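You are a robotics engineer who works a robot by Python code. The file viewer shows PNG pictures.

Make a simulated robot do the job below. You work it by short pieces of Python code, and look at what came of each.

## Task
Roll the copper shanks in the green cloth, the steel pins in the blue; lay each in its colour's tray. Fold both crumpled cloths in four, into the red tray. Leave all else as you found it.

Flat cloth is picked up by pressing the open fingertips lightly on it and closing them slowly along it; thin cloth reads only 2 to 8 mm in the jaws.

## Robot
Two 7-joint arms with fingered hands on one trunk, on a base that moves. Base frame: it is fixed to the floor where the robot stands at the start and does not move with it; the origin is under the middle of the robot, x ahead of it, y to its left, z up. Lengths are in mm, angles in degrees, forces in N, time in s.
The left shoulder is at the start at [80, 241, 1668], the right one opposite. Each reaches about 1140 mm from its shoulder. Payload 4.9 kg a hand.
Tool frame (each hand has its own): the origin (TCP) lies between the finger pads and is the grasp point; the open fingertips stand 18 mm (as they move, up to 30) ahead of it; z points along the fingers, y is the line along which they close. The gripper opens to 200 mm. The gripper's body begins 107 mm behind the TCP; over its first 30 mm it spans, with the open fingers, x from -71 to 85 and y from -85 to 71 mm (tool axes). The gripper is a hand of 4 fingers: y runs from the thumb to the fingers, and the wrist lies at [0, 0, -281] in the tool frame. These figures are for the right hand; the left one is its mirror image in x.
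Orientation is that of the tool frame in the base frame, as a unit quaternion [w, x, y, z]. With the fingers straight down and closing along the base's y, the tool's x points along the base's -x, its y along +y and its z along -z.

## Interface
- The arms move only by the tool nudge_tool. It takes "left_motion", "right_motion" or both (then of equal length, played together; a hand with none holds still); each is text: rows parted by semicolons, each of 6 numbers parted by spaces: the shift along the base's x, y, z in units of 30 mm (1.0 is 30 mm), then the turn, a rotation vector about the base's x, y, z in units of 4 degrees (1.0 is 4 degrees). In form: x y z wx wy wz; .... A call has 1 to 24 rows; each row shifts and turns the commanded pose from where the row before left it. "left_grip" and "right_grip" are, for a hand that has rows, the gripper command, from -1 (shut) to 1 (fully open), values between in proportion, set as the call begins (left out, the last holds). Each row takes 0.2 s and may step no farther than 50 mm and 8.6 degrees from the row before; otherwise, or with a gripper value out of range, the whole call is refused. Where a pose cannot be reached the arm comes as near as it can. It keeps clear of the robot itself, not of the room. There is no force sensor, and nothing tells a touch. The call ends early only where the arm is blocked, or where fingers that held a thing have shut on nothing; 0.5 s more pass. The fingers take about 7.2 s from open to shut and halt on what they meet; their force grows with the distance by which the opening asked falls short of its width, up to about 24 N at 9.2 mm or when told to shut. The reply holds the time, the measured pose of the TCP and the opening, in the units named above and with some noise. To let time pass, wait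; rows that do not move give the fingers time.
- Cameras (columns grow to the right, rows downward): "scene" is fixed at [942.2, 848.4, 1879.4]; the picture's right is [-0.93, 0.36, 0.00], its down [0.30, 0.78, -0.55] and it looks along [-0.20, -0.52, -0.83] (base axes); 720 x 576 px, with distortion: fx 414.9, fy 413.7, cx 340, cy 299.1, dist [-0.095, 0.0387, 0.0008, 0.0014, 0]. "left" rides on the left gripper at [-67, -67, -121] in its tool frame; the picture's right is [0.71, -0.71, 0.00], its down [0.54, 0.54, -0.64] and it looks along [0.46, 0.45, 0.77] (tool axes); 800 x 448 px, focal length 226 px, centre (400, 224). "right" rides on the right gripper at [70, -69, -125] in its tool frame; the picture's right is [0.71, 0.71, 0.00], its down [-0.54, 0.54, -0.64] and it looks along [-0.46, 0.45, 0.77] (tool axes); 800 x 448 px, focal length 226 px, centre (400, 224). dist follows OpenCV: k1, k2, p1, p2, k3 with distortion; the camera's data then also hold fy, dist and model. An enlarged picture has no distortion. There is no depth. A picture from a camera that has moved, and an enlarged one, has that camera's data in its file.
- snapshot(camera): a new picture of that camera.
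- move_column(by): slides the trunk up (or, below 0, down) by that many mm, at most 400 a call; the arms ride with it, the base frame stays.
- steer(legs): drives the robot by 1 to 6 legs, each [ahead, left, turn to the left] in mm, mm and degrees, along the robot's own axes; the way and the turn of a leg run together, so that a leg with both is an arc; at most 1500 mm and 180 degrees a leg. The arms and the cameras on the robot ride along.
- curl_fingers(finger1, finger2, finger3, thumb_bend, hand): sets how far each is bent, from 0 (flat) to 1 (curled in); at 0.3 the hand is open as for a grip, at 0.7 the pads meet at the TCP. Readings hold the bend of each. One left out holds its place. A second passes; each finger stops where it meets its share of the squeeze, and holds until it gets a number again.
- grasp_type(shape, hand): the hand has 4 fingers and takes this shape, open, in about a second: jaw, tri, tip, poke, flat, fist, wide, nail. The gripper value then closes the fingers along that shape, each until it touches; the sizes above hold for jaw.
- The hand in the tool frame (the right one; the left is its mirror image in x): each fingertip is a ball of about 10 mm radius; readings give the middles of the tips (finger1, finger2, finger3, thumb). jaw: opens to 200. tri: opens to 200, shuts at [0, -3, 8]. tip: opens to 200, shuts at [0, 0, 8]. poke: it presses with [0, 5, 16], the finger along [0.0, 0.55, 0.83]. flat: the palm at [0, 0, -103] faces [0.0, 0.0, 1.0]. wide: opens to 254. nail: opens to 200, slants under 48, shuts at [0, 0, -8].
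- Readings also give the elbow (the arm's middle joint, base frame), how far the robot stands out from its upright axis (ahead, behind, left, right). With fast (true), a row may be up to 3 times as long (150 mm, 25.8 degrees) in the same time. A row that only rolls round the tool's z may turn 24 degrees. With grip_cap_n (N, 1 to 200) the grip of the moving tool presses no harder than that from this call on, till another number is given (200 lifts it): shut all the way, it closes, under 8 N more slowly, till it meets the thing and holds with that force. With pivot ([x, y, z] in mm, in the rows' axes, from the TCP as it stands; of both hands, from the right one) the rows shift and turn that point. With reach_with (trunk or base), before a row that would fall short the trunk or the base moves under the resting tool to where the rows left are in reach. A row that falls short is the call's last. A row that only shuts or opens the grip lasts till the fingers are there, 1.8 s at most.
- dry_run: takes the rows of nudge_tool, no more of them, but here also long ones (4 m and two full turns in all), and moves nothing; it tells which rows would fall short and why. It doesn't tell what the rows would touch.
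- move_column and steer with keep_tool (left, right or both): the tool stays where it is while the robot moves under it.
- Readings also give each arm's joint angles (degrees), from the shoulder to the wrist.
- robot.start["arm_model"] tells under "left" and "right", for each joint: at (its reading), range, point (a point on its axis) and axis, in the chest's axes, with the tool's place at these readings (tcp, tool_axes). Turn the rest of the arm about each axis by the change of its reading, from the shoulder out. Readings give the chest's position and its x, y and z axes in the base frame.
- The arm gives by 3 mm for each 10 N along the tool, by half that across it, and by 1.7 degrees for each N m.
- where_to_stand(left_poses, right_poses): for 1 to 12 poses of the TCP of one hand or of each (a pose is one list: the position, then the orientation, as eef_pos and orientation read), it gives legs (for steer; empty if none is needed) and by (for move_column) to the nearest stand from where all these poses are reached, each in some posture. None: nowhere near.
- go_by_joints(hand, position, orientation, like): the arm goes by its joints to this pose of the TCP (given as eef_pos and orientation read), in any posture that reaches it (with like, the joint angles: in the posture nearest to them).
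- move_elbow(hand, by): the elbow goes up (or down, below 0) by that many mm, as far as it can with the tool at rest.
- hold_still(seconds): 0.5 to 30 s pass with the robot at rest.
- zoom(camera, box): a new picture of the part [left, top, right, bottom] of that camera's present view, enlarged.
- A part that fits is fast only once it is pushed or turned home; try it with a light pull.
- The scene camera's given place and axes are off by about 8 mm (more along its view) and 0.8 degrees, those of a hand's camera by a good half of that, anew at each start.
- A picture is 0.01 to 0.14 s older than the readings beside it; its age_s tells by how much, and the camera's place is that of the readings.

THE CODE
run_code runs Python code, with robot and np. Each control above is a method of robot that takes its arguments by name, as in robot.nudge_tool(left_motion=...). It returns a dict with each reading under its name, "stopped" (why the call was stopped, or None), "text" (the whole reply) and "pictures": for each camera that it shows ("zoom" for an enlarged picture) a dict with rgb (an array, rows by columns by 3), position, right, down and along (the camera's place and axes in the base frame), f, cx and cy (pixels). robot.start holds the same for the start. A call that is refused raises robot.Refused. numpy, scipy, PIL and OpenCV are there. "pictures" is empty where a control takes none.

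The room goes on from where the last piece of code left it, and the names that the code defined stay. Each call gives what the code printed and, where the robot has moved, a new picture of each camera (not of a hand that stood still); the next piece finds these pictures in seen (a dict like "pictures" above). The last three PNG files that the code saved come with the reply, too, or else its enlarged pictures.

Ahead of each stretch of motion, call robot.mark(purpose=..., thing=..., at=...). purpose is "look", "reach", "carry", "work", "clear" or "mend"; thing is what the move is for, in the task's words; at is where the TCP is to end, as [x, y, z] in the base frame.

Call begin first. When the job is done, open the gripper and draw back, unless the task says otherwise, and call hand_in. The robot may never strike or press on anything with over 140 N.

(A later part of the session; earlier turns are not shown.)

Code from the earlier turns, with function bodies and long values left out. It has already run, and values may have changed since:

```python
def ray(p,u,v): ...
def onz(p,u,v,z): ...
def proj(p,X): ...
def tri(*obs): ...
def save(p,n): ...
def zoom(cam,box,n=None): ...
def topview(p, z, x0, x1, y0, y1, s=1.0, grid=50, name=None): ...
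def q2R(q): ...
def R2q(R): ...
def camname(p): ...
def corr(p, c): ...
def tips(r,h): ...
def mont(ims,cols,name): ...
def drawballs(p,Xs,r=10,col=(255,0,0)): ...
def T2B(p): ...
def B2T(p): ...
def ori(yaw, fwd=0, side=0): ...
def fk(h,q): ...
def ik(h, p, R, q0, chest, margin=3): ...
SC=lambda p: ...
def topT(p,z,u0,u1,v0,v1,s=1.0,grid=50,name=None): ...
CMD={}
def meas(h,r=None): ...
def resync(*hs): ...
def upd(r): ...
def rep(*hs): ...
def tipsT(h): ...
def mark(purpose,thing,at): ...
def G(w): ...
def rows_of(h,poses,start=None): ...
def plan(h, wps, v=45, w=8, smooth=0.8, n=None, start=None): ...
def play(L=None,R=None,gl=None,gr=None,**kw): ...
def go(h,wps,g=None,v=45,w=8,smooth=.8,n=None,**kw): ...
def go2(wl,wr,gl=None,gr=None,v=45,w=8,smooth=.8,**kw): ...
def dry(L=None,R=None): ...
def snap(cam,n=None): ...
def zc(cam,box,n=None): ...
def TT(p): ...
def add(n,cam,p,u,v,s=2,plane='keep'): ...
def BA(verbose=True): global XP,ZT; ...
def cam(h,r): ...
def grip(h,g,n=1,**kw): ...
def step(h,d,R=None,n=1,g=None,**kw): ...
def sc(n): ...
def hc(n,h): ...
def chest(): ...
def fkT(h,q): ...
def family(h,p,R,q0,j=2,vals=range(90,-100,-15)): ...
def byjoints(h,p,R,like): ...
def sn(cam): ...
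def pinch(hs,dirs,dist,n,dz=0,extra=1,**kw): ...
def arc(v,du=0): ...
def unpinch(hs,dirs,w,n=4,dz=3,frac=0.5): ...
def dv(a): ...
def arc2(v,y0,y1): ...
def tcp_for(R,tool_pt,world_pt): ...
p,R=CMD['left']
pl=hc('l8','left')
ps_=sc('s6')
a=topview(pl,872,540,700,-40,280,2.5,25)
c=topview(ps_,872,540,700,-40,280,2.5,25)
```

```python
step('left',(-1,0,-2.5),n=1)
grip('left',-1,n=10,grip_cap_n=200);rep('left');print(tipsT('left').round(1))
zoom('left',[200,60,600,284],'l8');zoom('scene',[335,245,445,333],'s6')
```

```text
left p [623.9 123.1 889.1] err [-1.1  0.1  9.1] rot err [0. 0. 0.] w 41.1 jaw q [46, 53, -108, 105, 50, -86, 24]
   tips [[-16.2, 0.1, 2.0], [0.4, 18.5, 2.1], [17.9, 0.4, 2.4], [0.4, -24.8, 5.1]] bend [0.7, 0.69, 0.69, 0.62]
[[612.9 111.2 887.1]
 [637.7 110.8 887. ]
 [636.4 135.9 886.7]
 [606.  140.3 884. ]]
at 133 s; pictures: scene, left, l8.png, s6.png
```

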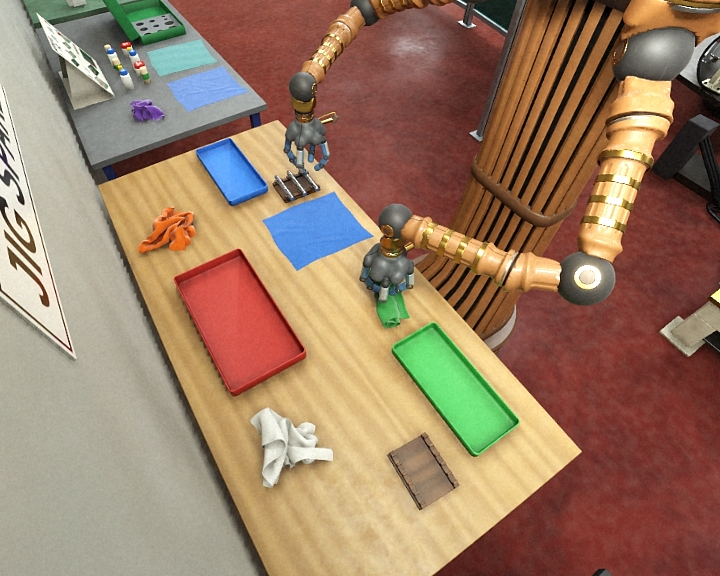

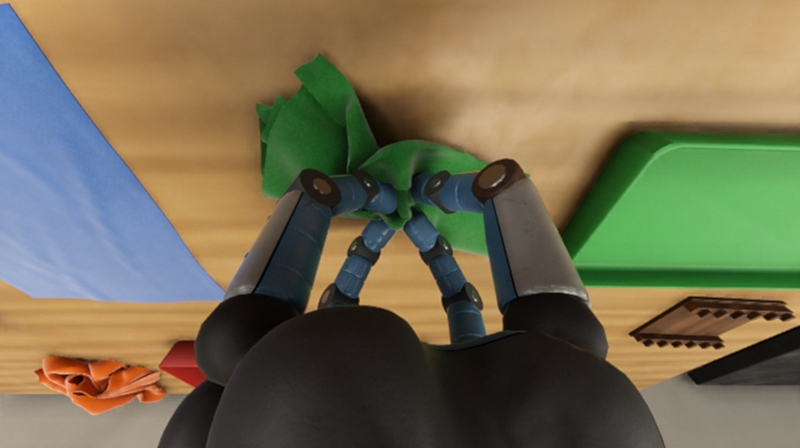

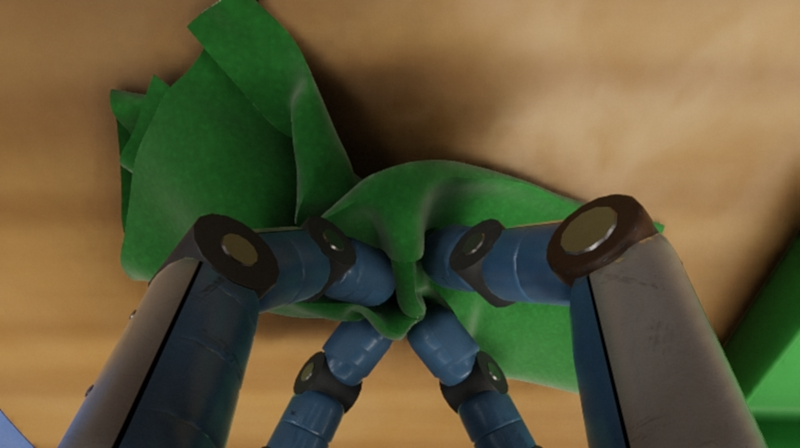

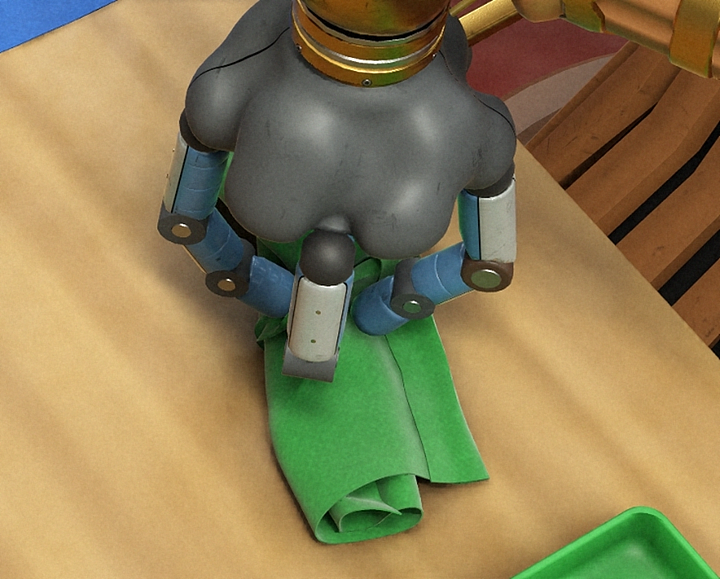

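```python
mark('mend','green roll',(625,123,894))
p,R=CMD['left']
ps=[((625,123,889),R),((625,123,893),R)]+[((625,123,893.5),R)]*9
play(L=ps,gl=G(110));rep('left');print(tipsT('left').round(1))
zoom('left',[200,40,600,284],'l8');zoom('scene',[335,245,445,333],'s6')
```

```text
left p [624.1 122.7 895.2] err [-0.9 -0.3  1.7] rot err [ 0.  -0.1  0. ] w 108.7 jaw q [46, 53, -107, 106, 50, -86, 24]
   tips [[-64.1, -0.4, 7.7], [-0.3, 64.9, 7.5], [63.6, -0.7, 8.0], [-0.2, -63.7, 8.0]] bend [0.48, 0.48, 0.48, 0.48]
[[580.1  76.1 887.4]
 [671.4  78.3 887.8]
 [667.  169.7 887.3]
 [577.4 166.  887.1]]
at 136 s; pictures: scene, left, l8.png, s6.png
```

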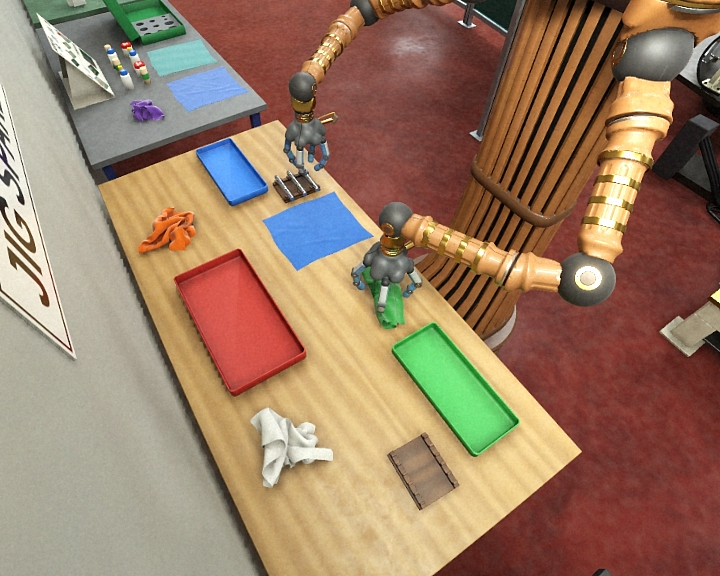

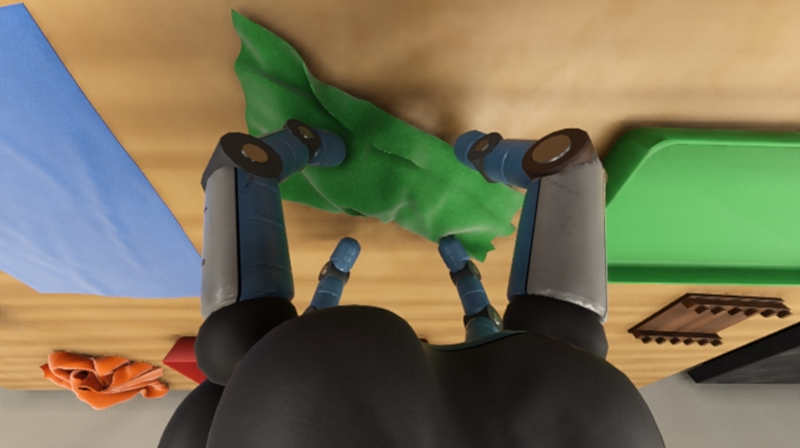

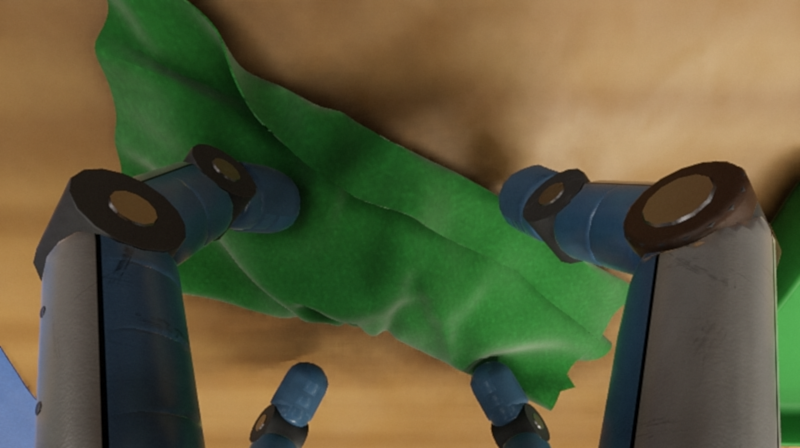

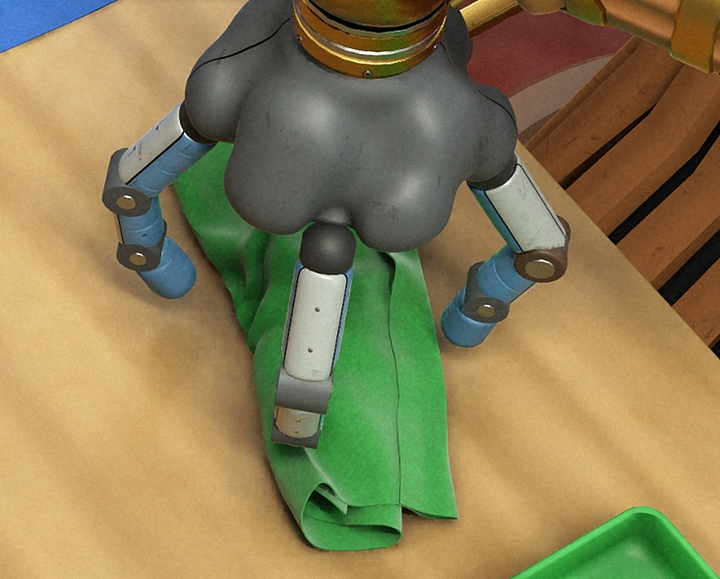

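```python
go('left',[((625,123,915),None,15),((600,135,965),ori(-70,5))],g=G(150),v=30);rep('left')
zoom('left',[220,90,580,292],'l8');zoom('scene',[335,245,445,333],'s6')
pl=hc('l8','left');ps_=sc('s6')
a=topview(pl,872,500,730,-40,280,2.5,25);c=topview(ps_,872,500,730,-40,280,2.5,25)
mont([a,c],2,'t')
```

```text
left p [599.2 134.9 966. ] err [-0.8 -0.1  1. ] rot err [ 0.4  0.1 -0.2] w 146.5 jaw q [48, 63, -111, 120, 51, -86, 8]
   tips [[-85.8, 0.1, 8.0], [-0.4, 85.2, 8.4], [84.7, 0.3, 8.1], [0.1, -84.3, 8.0]] bend [0.4, 0.4, 0.4, 0.41]
at 138 s; pictures: scene, left, l8.png, s6.png, t.png
```

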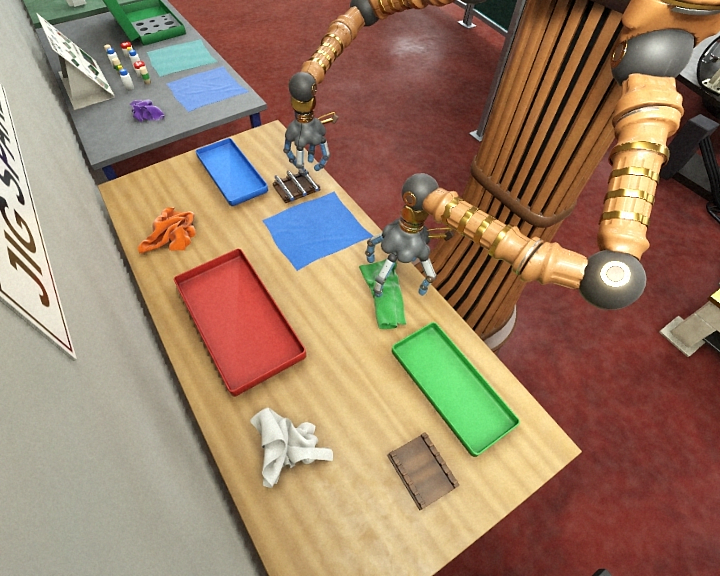

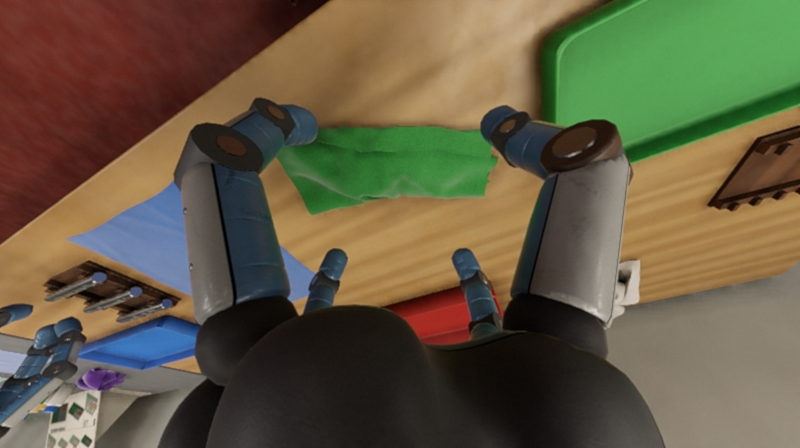

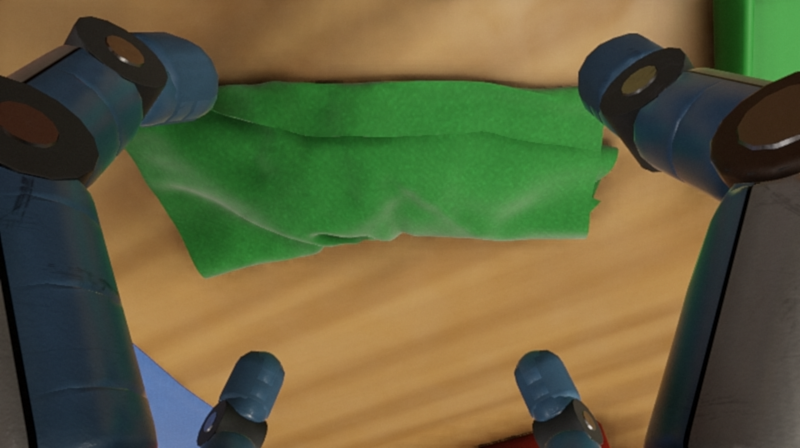

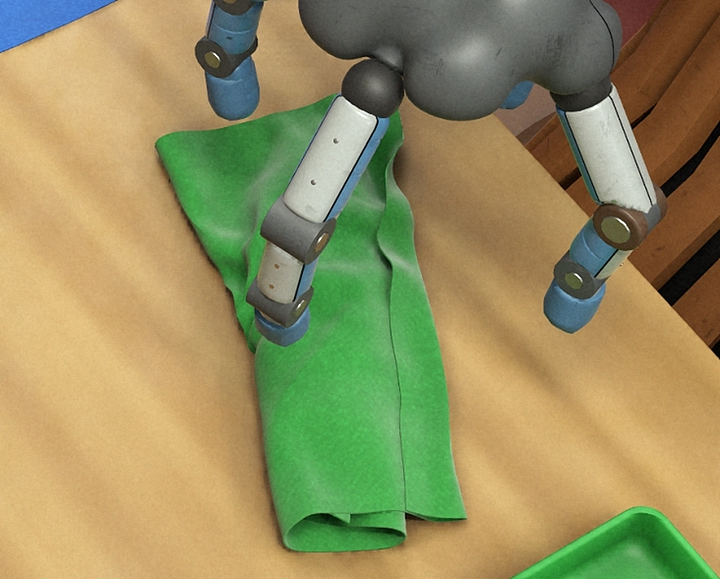

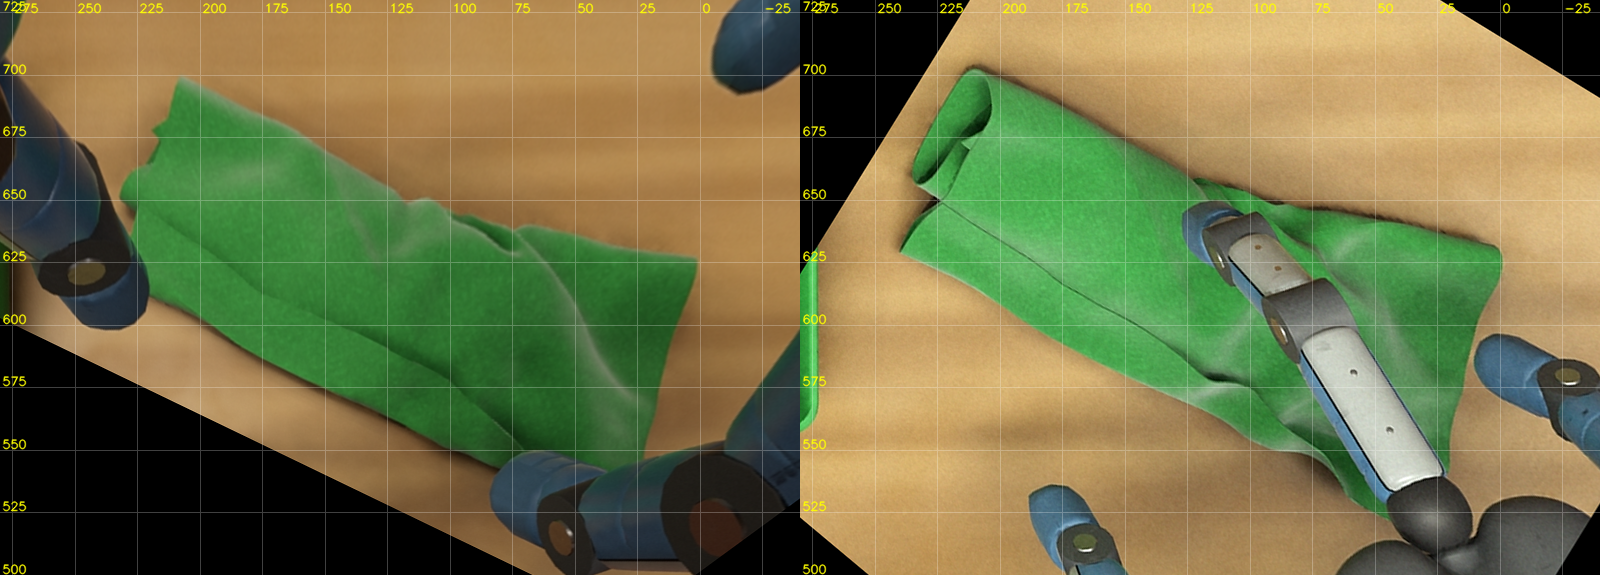

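```python
pr=sn('right');print(proj(pr,[[627,0,868],[560,25,868],[520,45,865],[700,212,868]]))
zoom('right',[680,150,800,260],'r8');zoom('scene',[370,305,412,339],'s7');zoom('left',[265,120,405,225],'l9')
```

```text
[[ 801.04827613  202.49977238]
 [ 917.42613742  137.69539327]
 [1014.59460243   82.03975269]
 [ 913.56320752  246.33733332]]
at 138 s; pictures: r8.png, s7.png, l9.png
```

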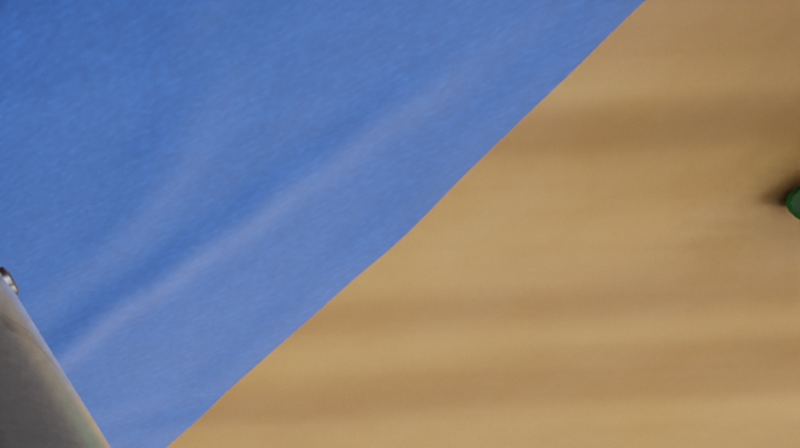

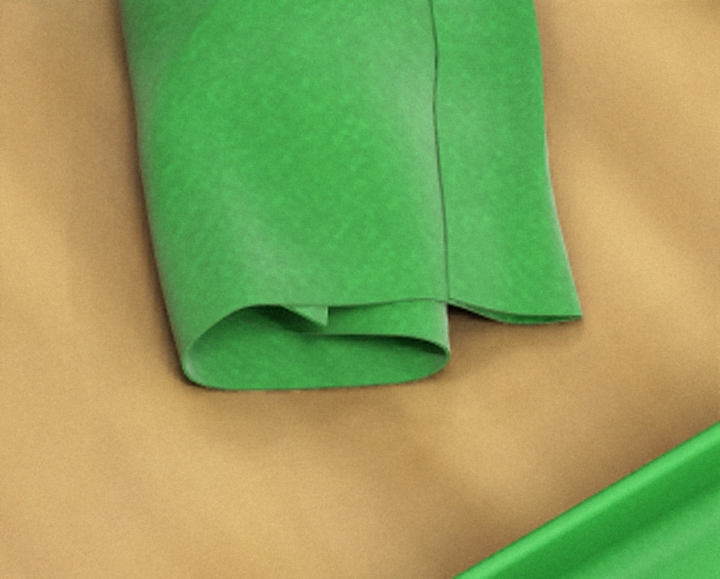

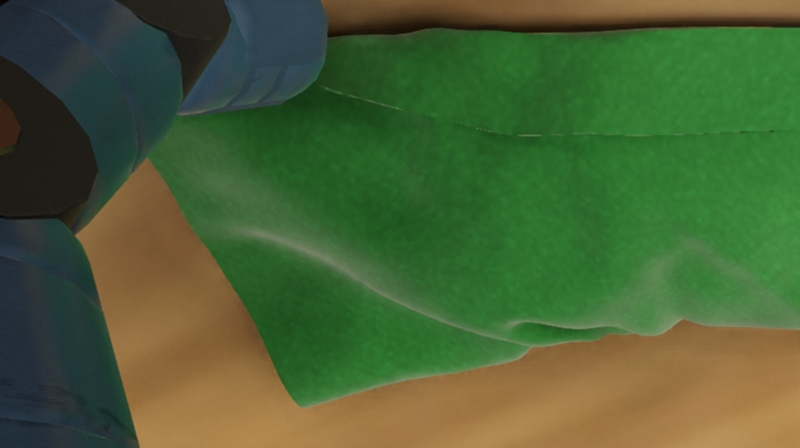

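```python
mark('mend','green roll',(640,215,930))
upd(robot.grasp_type(shape='tip',hand='left'));upd(robot.grasp_type(shape='tip',hand='right'))
def dry_long(L=None,R=None,show=400):
    args={}
    if L: args['left_motion']=rows_of('left',L)
    if R: args['right_motion']=rows_of('right',R)
    r=robot.dry_run(**args);print(r['text'][:show]);return r
wl=[((645,225,945),ori(-117))];wr=[((540,-120,965),ori(60)),((520,-20,945),ori(63))]
PL=plan('left',wl,n=22);PR=plan('right',wr,n=22);dry_long(PL,PR,200)
play(PL,PR,G(33),G(33));rep()
zoom('scene',[335,225,465,340],'s6')
pr=sn('right');pl=sn('left')
a=topview(pl,866,480,730,-40,280,2.5,25);b=topview(pr,866,480,730,-40,280,2.5,25)
mont([a,b],2,'t')
```

```text
every row is in reach
left fingertips at the last pose, as now bent (base frame): [[445.0, 389.0, 959.0], [556.0, 244.0, 938.0], [727.0, 311.0, 959.0], [615.0, 456.0, 938.0]]
right fingertips at the l
left p [643.2 226.1 945.9] err [-1.8  1.1  0.9] rot err [-0.4  0.  -0.1] w 33.8 tip q [51, 75, -117, 111, 65, -71, -49]
   tips [[-143.4, -0.3, -10.5], [-0.2, 27.1, 7.5], [143.2, -0.5, -10.7], [-0.1, -26.9, 8.0]] bend [0.0, 0.64, 0.0, 0.63]
right p [519.5 -20.2 946.4] err [-0.5 -0.2  1.4] rot err [-0.2 -0.4 -0.1] w 33.7 tip q [46, 48, -110, 122, 45, -98, 18]
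   tips [[146.7, -0.5, -13.4], [0.3, 25.9, 7.6], [-143.5, -0.2, -11.1], [0.4, -25.8, 8.0]] bend [0.0, 0.64, 0.0, 0.63]
at 145 s; pictures: scene, right, left, s6.png, t.png
```

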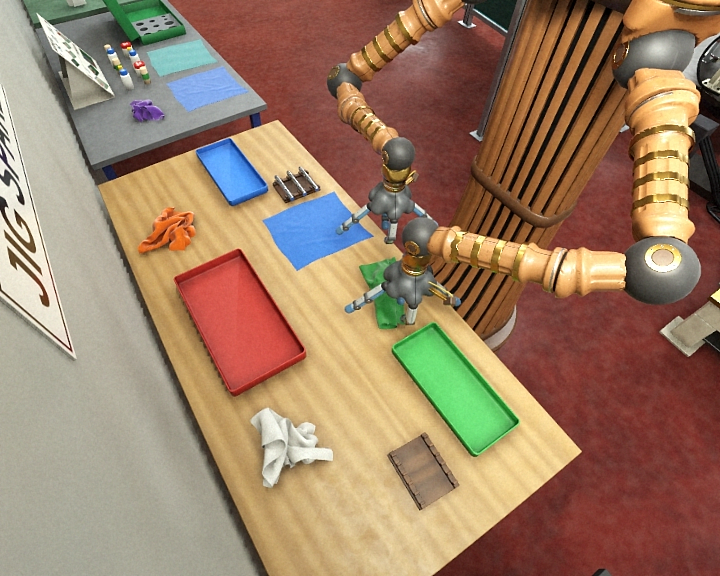

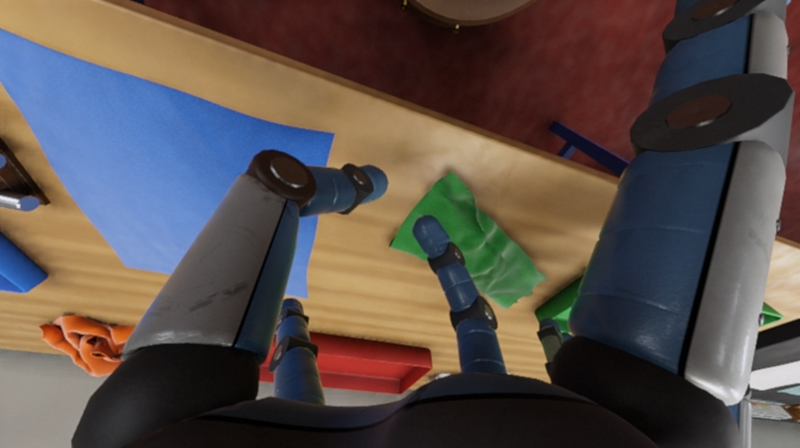

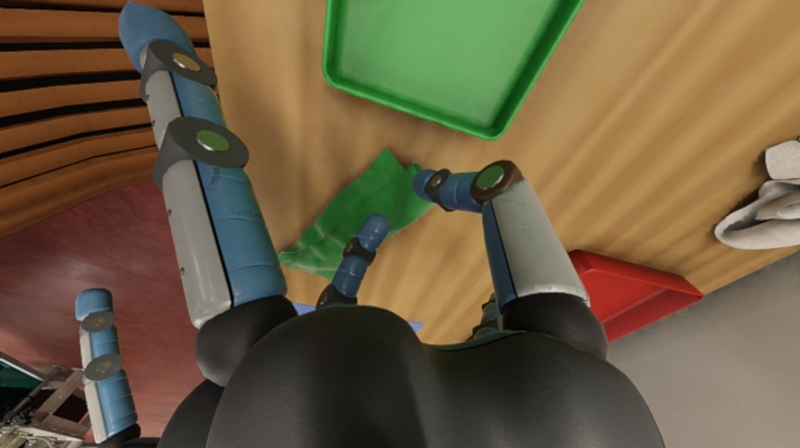

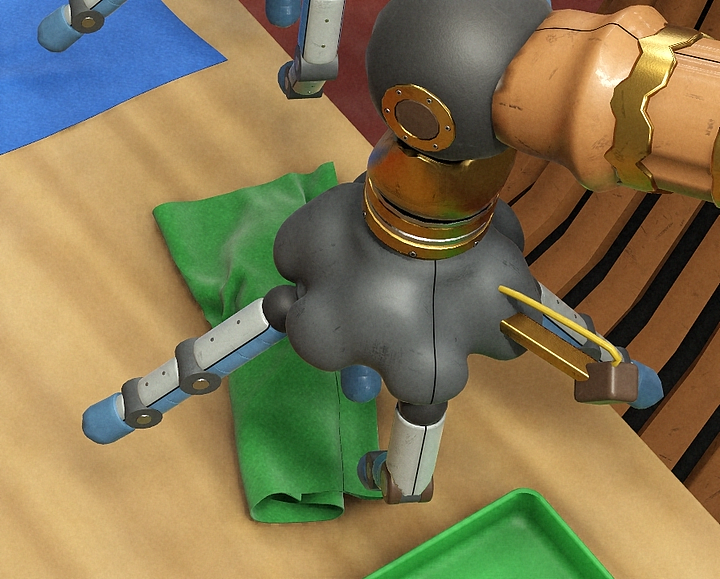

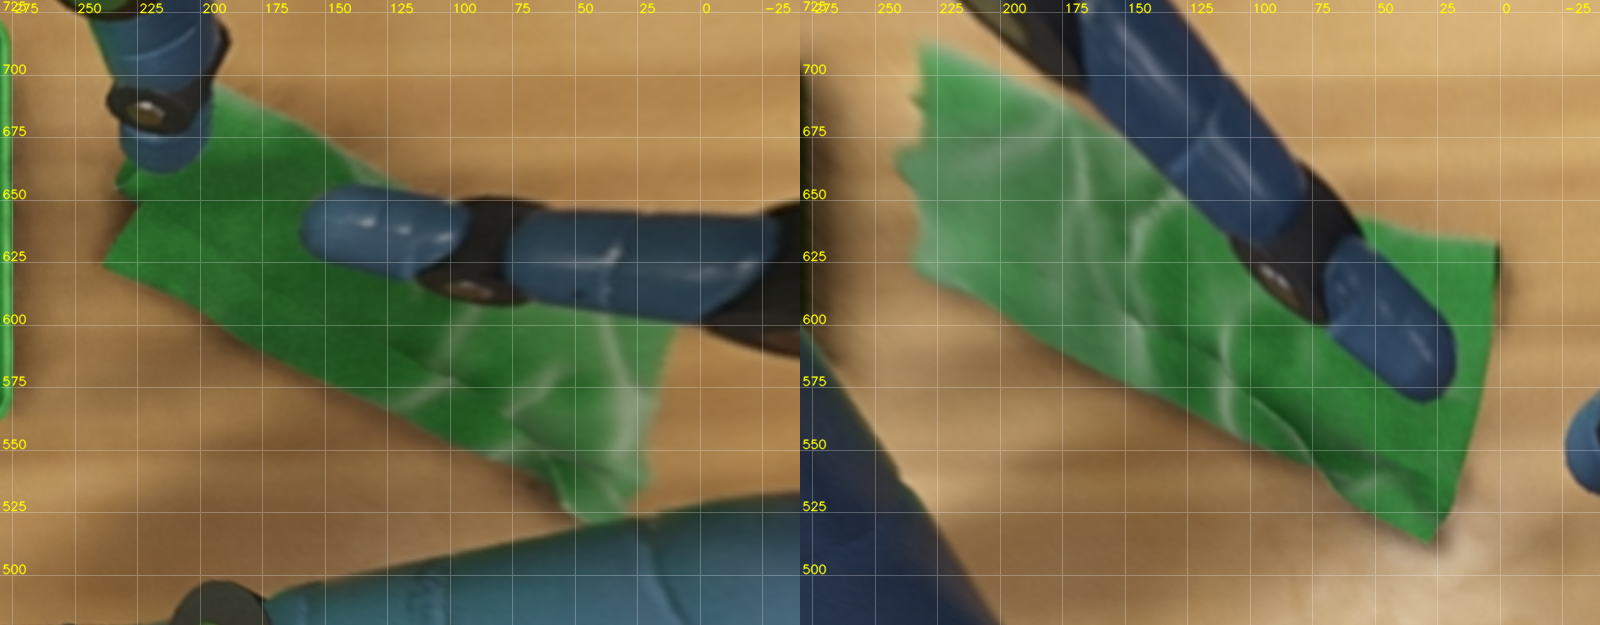

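```python
zoom('right',[385,160,555,310],'r8');zoom('scene',[355,245,405,285],'s7');zoom('right',[415,162,495,222],'r9')
aa=dv(63)
for sep in (175,160,145):
    c=np.array([590,140,882.])
    print(sep);r=robot.dry_run(left_motion=rows_of('left',[(c+aa*sep/2,ori(-117))]),right_motion=rows_of('right',[(c-aa*sep/2,ori(63))]));print(r['text'][:250].split('left fingertips')[0])
```

```text
175
every row is in reach

160
every row is in reach

145
every row is in reach
at 145 s; pictures: scene, r8.png, s7.png, r9.png
```

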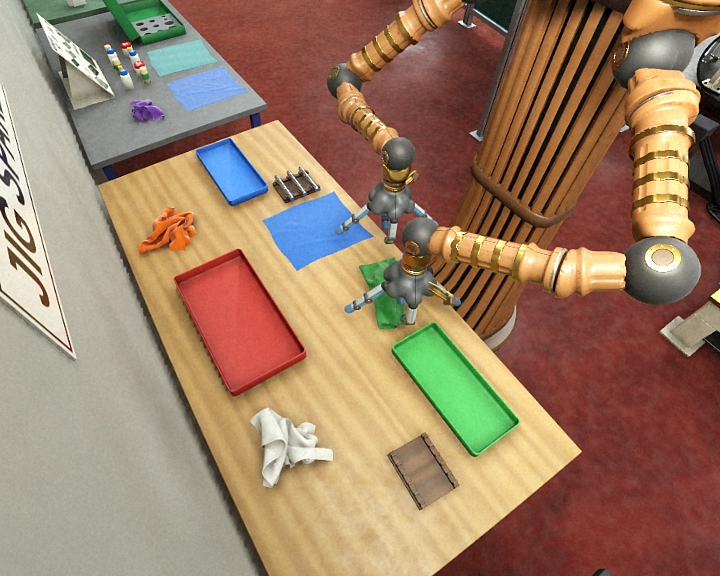

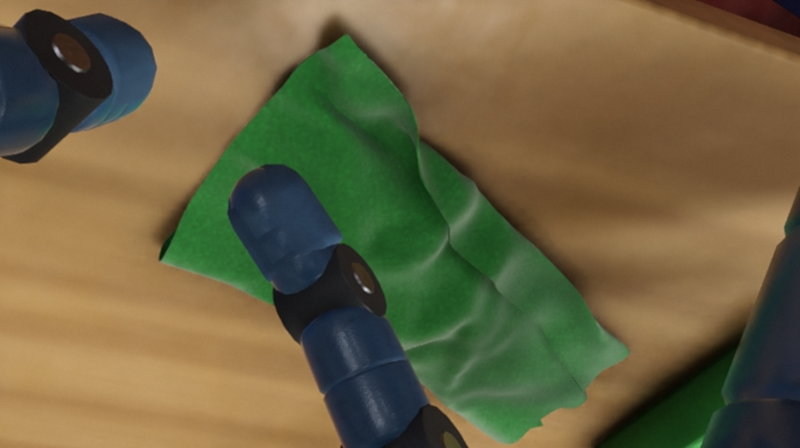

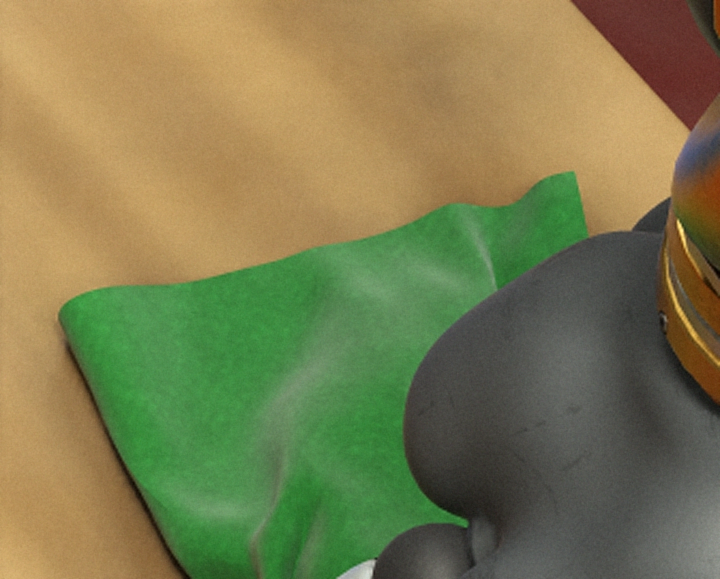

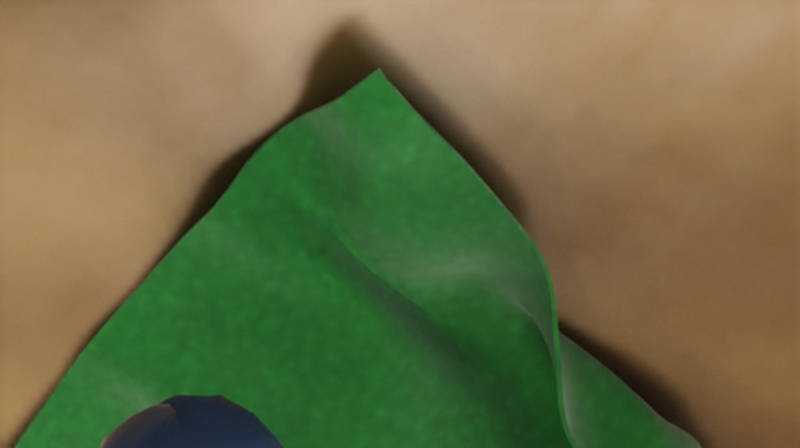

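```python
Rl=ori(-122);ff=dv(-32)
c=np.array([625.,202,0])
mark('mend','green cloth end',(580,230,881))
go('left',[(c+(0,0,905),Rl),(c+(0,0,888),None,12),(c+(0,0,879.5),None,6)],v=25,smooth=.5);rep('left')
zoom('left',[300,130,500,270],'l8')
p,R=CMD['left']
go('left',[(p-ff*48,None,7),(p-ff*54+(0,0,14),None,10)],smooth=.4);rep('left')
zoom('left',[250,120,520,300],'l9');zoom('right',[385,160,555,310],'r8')
```

```text
left p [623.9 202.8 880.1] err [-1.1  0.8  0.6] rot err [-0.1  0.1  0.1] w 33.9 tip q [48, 70, -122, 107, 60, -68, -51]
   tips [[-143.4, -0.3, -10.5], [-0.2, 27.1, 7.5], [143.2, -0.5, -10.7], [-0.2, -26.0, 7.6]] bend [0.0, 0.64, 0.0, 0.63]
left p [578.1 231.2 894.4] err [-1.1  0.6  0.9] rot err [-0.1  0.   0.1] w 33.9 tip q [54, 72, -125, 115, 57, -68, -48]
   tips [[-143.4, -0.3, -10.5], [-0.2, 27.1, 7.5], [143.2, -0.5, -10.7], [-0.2, -26.0, 7.6]] bend [0.0, 0.64, 0.0, 0.63]
at 150 s; pictures: scene, left, l8.png, l9.png, r8.png
```

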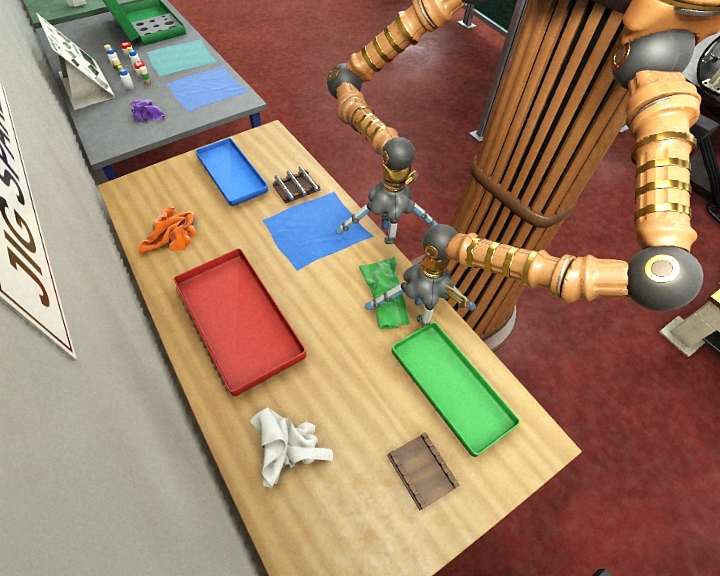

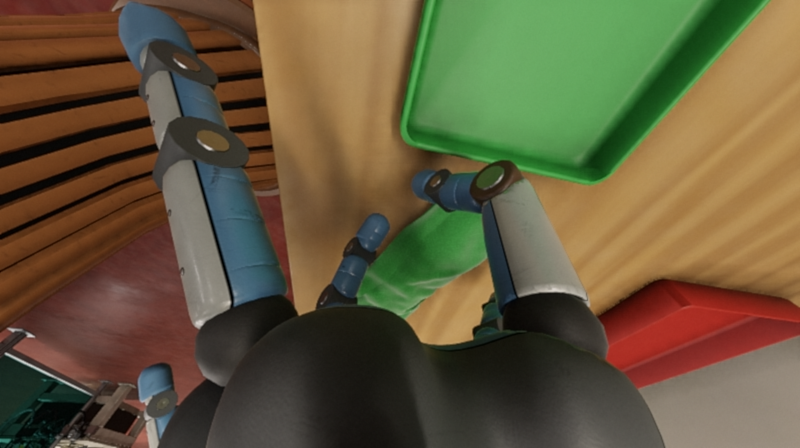

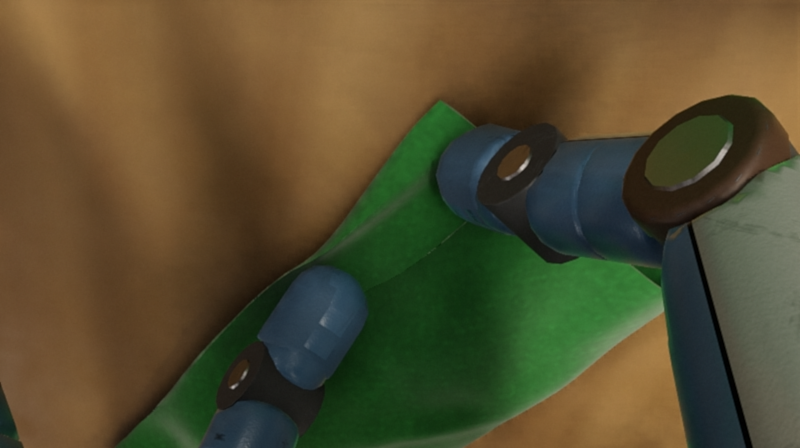

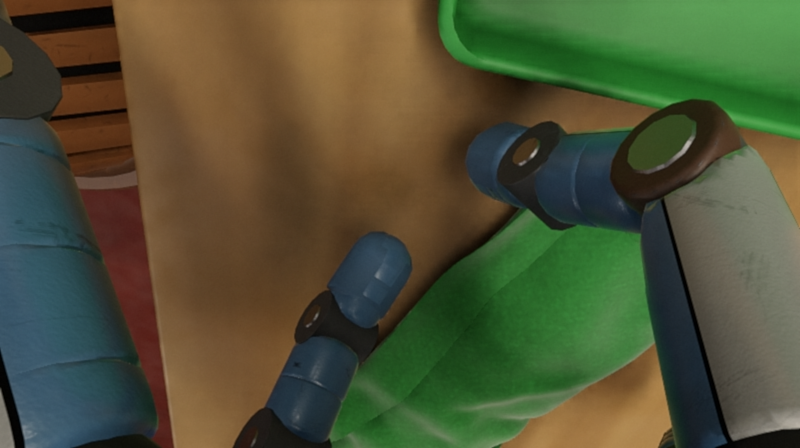

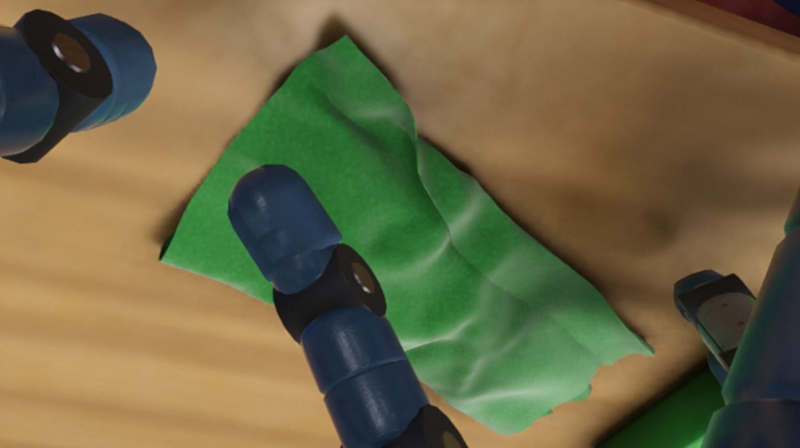

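```python
zoom('scene',[370,285,430,340],'s7')
ps_=sc('s7');topview(ps_,866,560,720,120,280,4,20,'t')
CMD['left']=(CMD['left'][0]+np.array([-1.1,0.6,0.8]),CMD['left'][1])
CMD['right']=(CMD['right'][0]+np.array([-0.6,-0.4,1.2]),CMD['right'][1])
```

```text
at 150 s; pictures: s7.png, t.png
```

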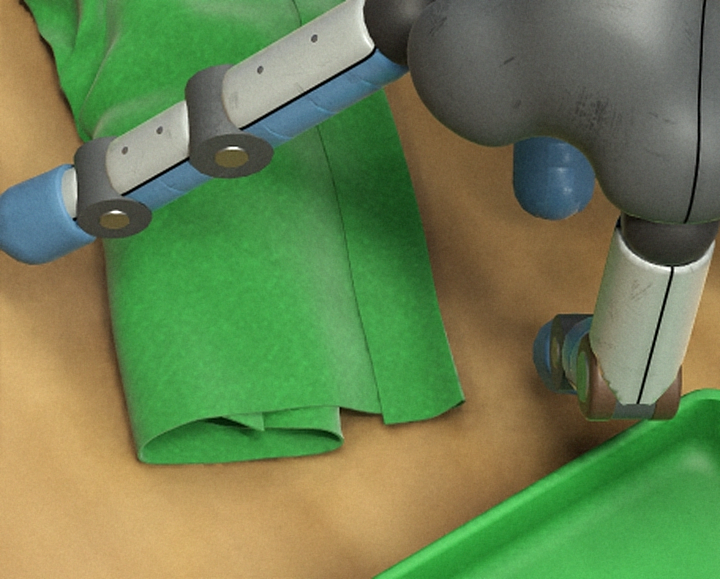

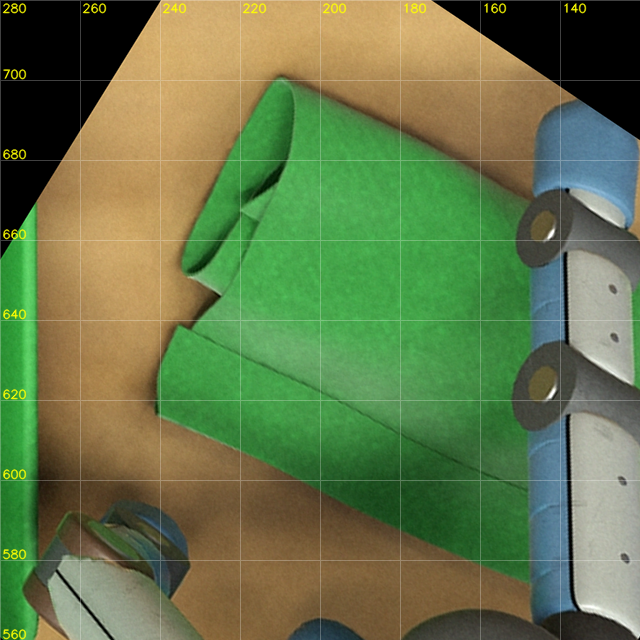

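```python
Rl=ori(-115);ff=dv(-25)
c=np.array([620.,206,0])
go('left',[(c+(-6,3,896),Rl,20),(c+(0,0,887),None,10),(c+(0,0,877.7),None,6)],smooth=.5);rep('left')
p,R=CMD['left']
go('left',[(p-ff*24,None,6)],smooth=.4);rep('left')
zoom('left',[300,130,500,270],'l8');zoom('right',[385,160,555,310],'r8')
```

```text
left p [620.2 205.7 879.5] err [ 0.2 -0.3  1.8] rot err [-0.1 -0.1 -0.2] w 34.1 tip q [49, 69, -121, 108, 58, -69, -45]
   tips [[-143.4, -0.3, -10.5], [-0.2, 27.1, 7.5], [143.2, -0.5, -10.7], [-0.1, -24.8, 6.7]] bend [0.0, 0.64, 0.0, 0.63]
left p [599.4 214.6 880.2] err [ 1.2 -1.5  2.5] rot err [-0.1 -0.3 -0.3] w 32.0 tip q [52, 69, -123, 111, 56, -69, -44]
   tips [[-143.4, -0.3, -10.5], [1.0, 25.5, 9.0], [143.2, -0.5, -10.7], [-0.6, -26.3, 8.1]] bend [0.0, 0.63, 0.0, 0.64]
at 153 s; pictures: scene, left, l8.png, r8.png
```

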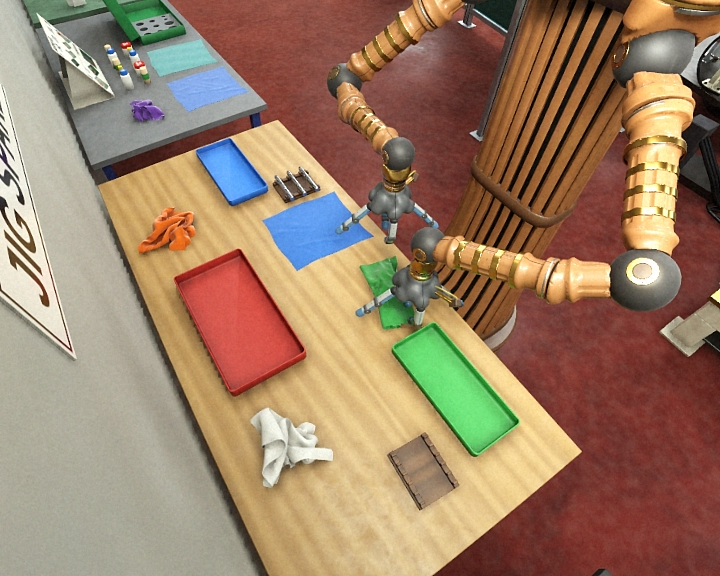

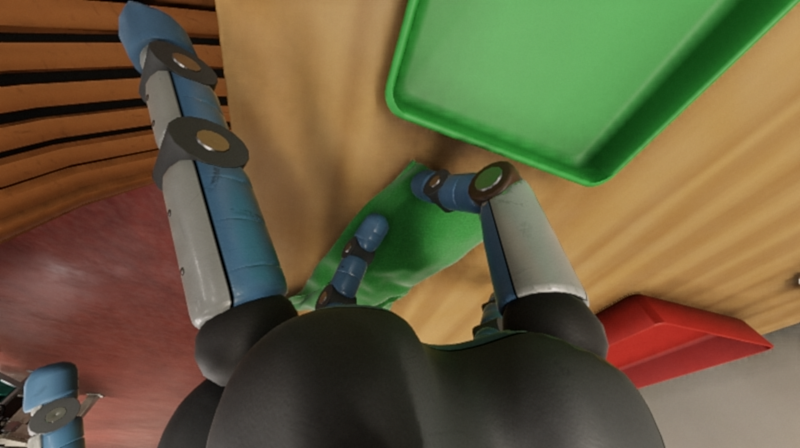

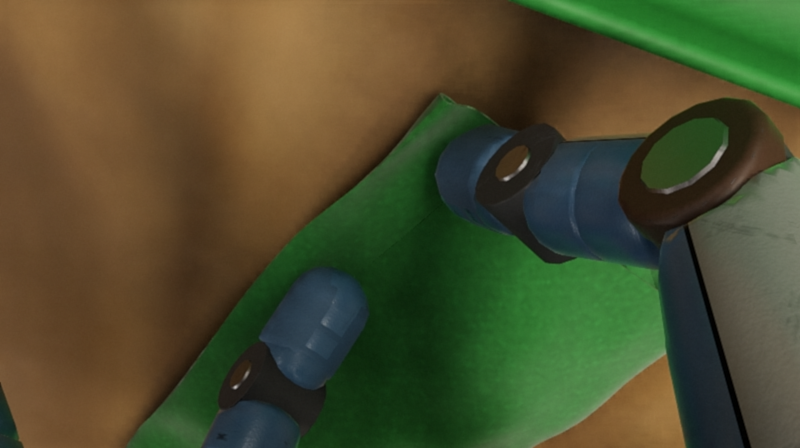

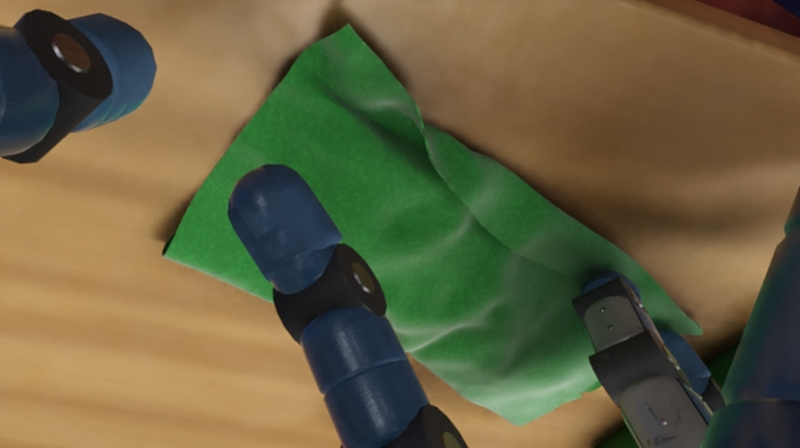

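```python
rep();print(tipsT('left').round(1))
zoom('scene',[340,240,450,340],'s6');zoom('right',[370,150,570,320],'r8')
ps_=sc('s6');pr=hc('r8','right')
a=topview(ps_,864,480,730,-40,280,2.5,25);b=topview(pr,864,480,730,-40,280,2.5,25)
mont([a,b],2,'t')
```

```text
left p [599.4 214.6 880.2] err [ 1.2 -1.5  2.5] rot err [-0.1 -0.3 -0.3] w 32.0 tip q [52, 69, -123, 111, 56, -69, -44]
   tips [[-143.4, -0.3, -10.5], [1.0, 25.5, 9.0], [143.2, -0.5, -10.7], [-0.6, -26.3, 8.1]] bend [0.0, 0.63, 0.0, 0.64]
right p [519.3 -20.4 946.4] err [-0.1  0.   0.2] rot err [-0.  -0.4 -0.1] w 33.7 tip q [46, 48, -110, 122, 45, -98, 18]
   tips [[146.7, -0.5, -13.4], [0.3, 25.9, 7.6], [-143.5, -0.2, -11.1], [0.4, -25.8, 8.0]] bend [0.0, 0.64, 0.0, 0.63]
[[469.9 276.3 889.8]
 [589.5 191.1 871.2]
 [729.  153.8 891.8]
 [610.2 238.6 872.1]]
at 156 s; pictures: s6.png, r8.png, t.png
```

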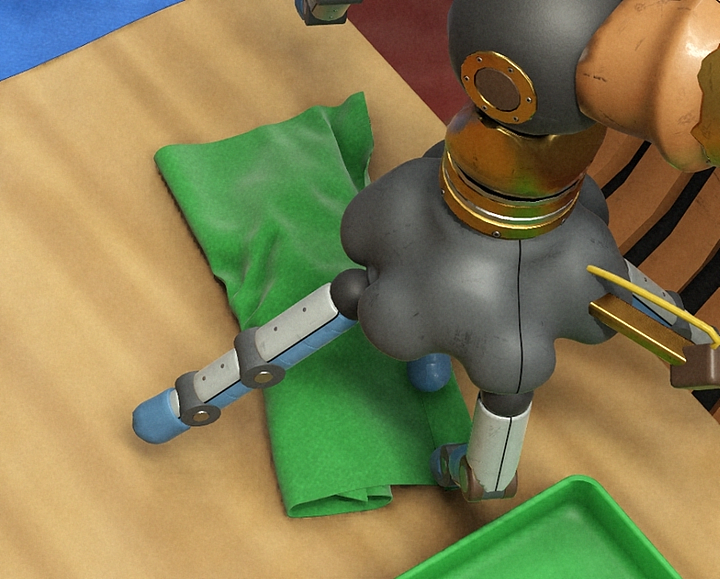

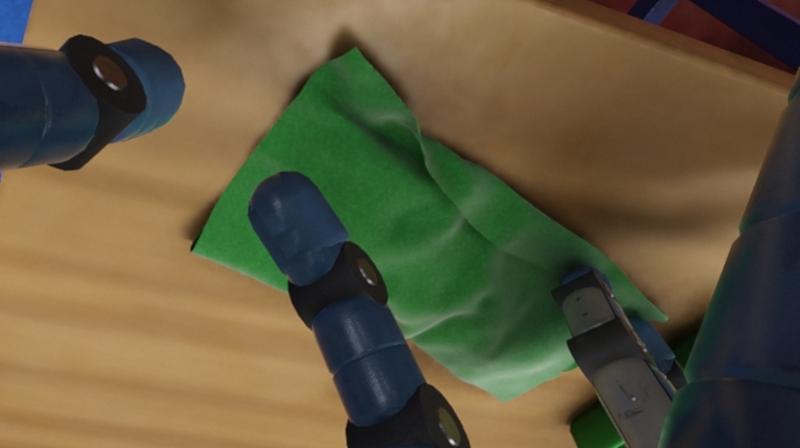

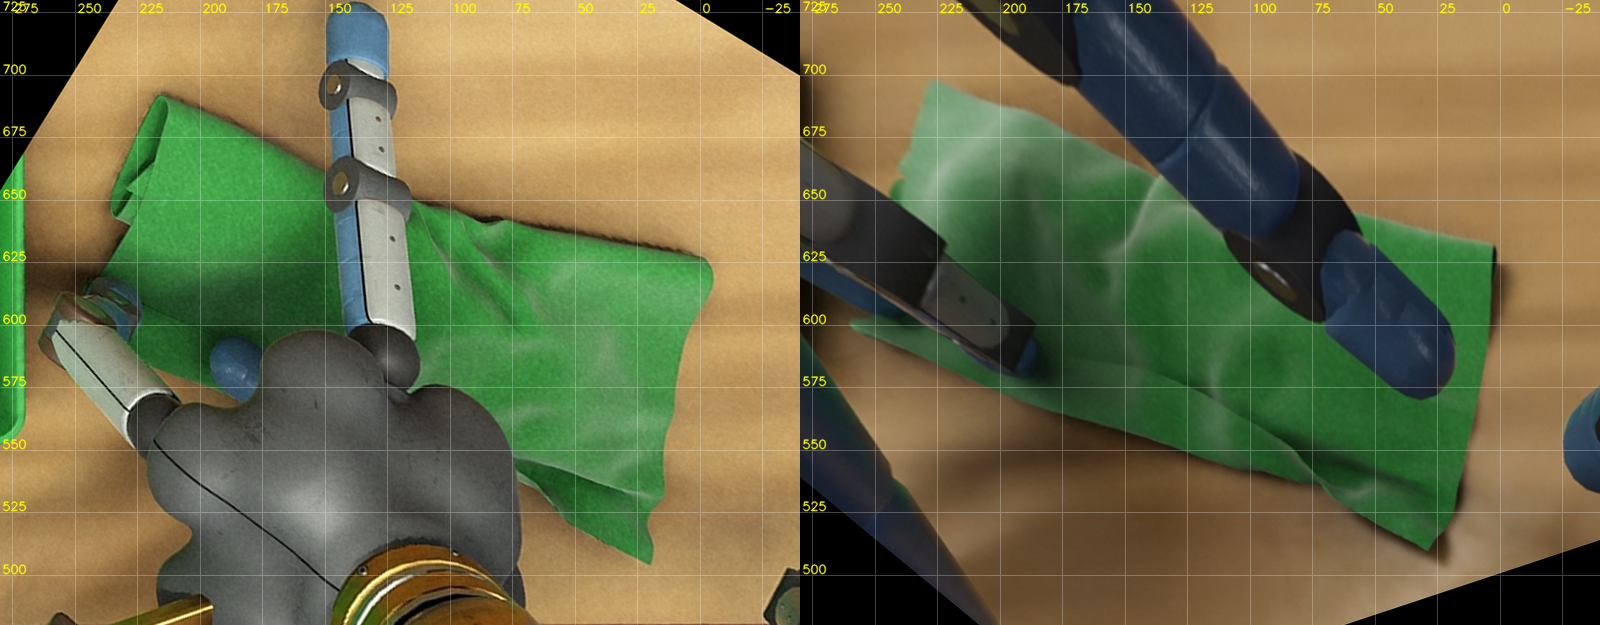

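```python
mark('mend','green cloth outer turn',(700,190,975))
c=np.array([528.,50,0])
go('right',[(c+(0,-8,915),ori(65)),(c+(0,0,889),None,15),(c+(0,0,878.3),None,7)],v=30,smooth=.5);rep('right')
CMD['left']=(CMD['left'][0],CMD['left'][1])
pinch(['left','right'],[dv(-115),dv(65)],1,6,dz=1.5);rep()
zoom('left',[310,150,490,251],'l8');zoom('right',[310,150,490,251],'r8')
```

```text
right p [528.   50.2 879.7] err [0.  0.2 1.4] rot err [ 0.1 -0.  -0.1] w 34.3 tip q [34, 44, -107, 109, 41, -92, 16]
   tips [[146.7, -0.5, -13.4], [-0.5, 25.3, 7.3], [-143.5, -0.2, -11.1], [0.4, -25.8, 8.0]] bend [0.0, 0.64, 0.0, 0.63]
left p [598.4 214.4 879. ] err [ 0.5 -0.8 -0.2] rot err [-0.3 -0.  -0.2] w 6.0 tip q [52, 69, -123, 111, 56, -69, -44]
   tips [[-122.9, 0.2, 2.3], [0.7, 17.2, 5.7], [119.2, 0.3, 4.9], [0.3, -1.7, 6.1]] bend [0.21, 0.68, 0.24, 0.7]
right p [528.1  51.2 879.7] err [-0.3  0.3 -0.1] rot err [ 0.   0.  -0.1] w 8.2 tip q [34, 44, -107, 109, 41, -92, 16]
   tips [[115.2, 0.4, 5.1], [-0.1, 17.3, 5.3], [-123.9, -0.1, 3.0], [-0.2, -0.6, 5.8]] bend [0.27, 0.69, 0.19, 0.7]
at 162 s; pictures: scene, right, left, l8.png, r8.png
```

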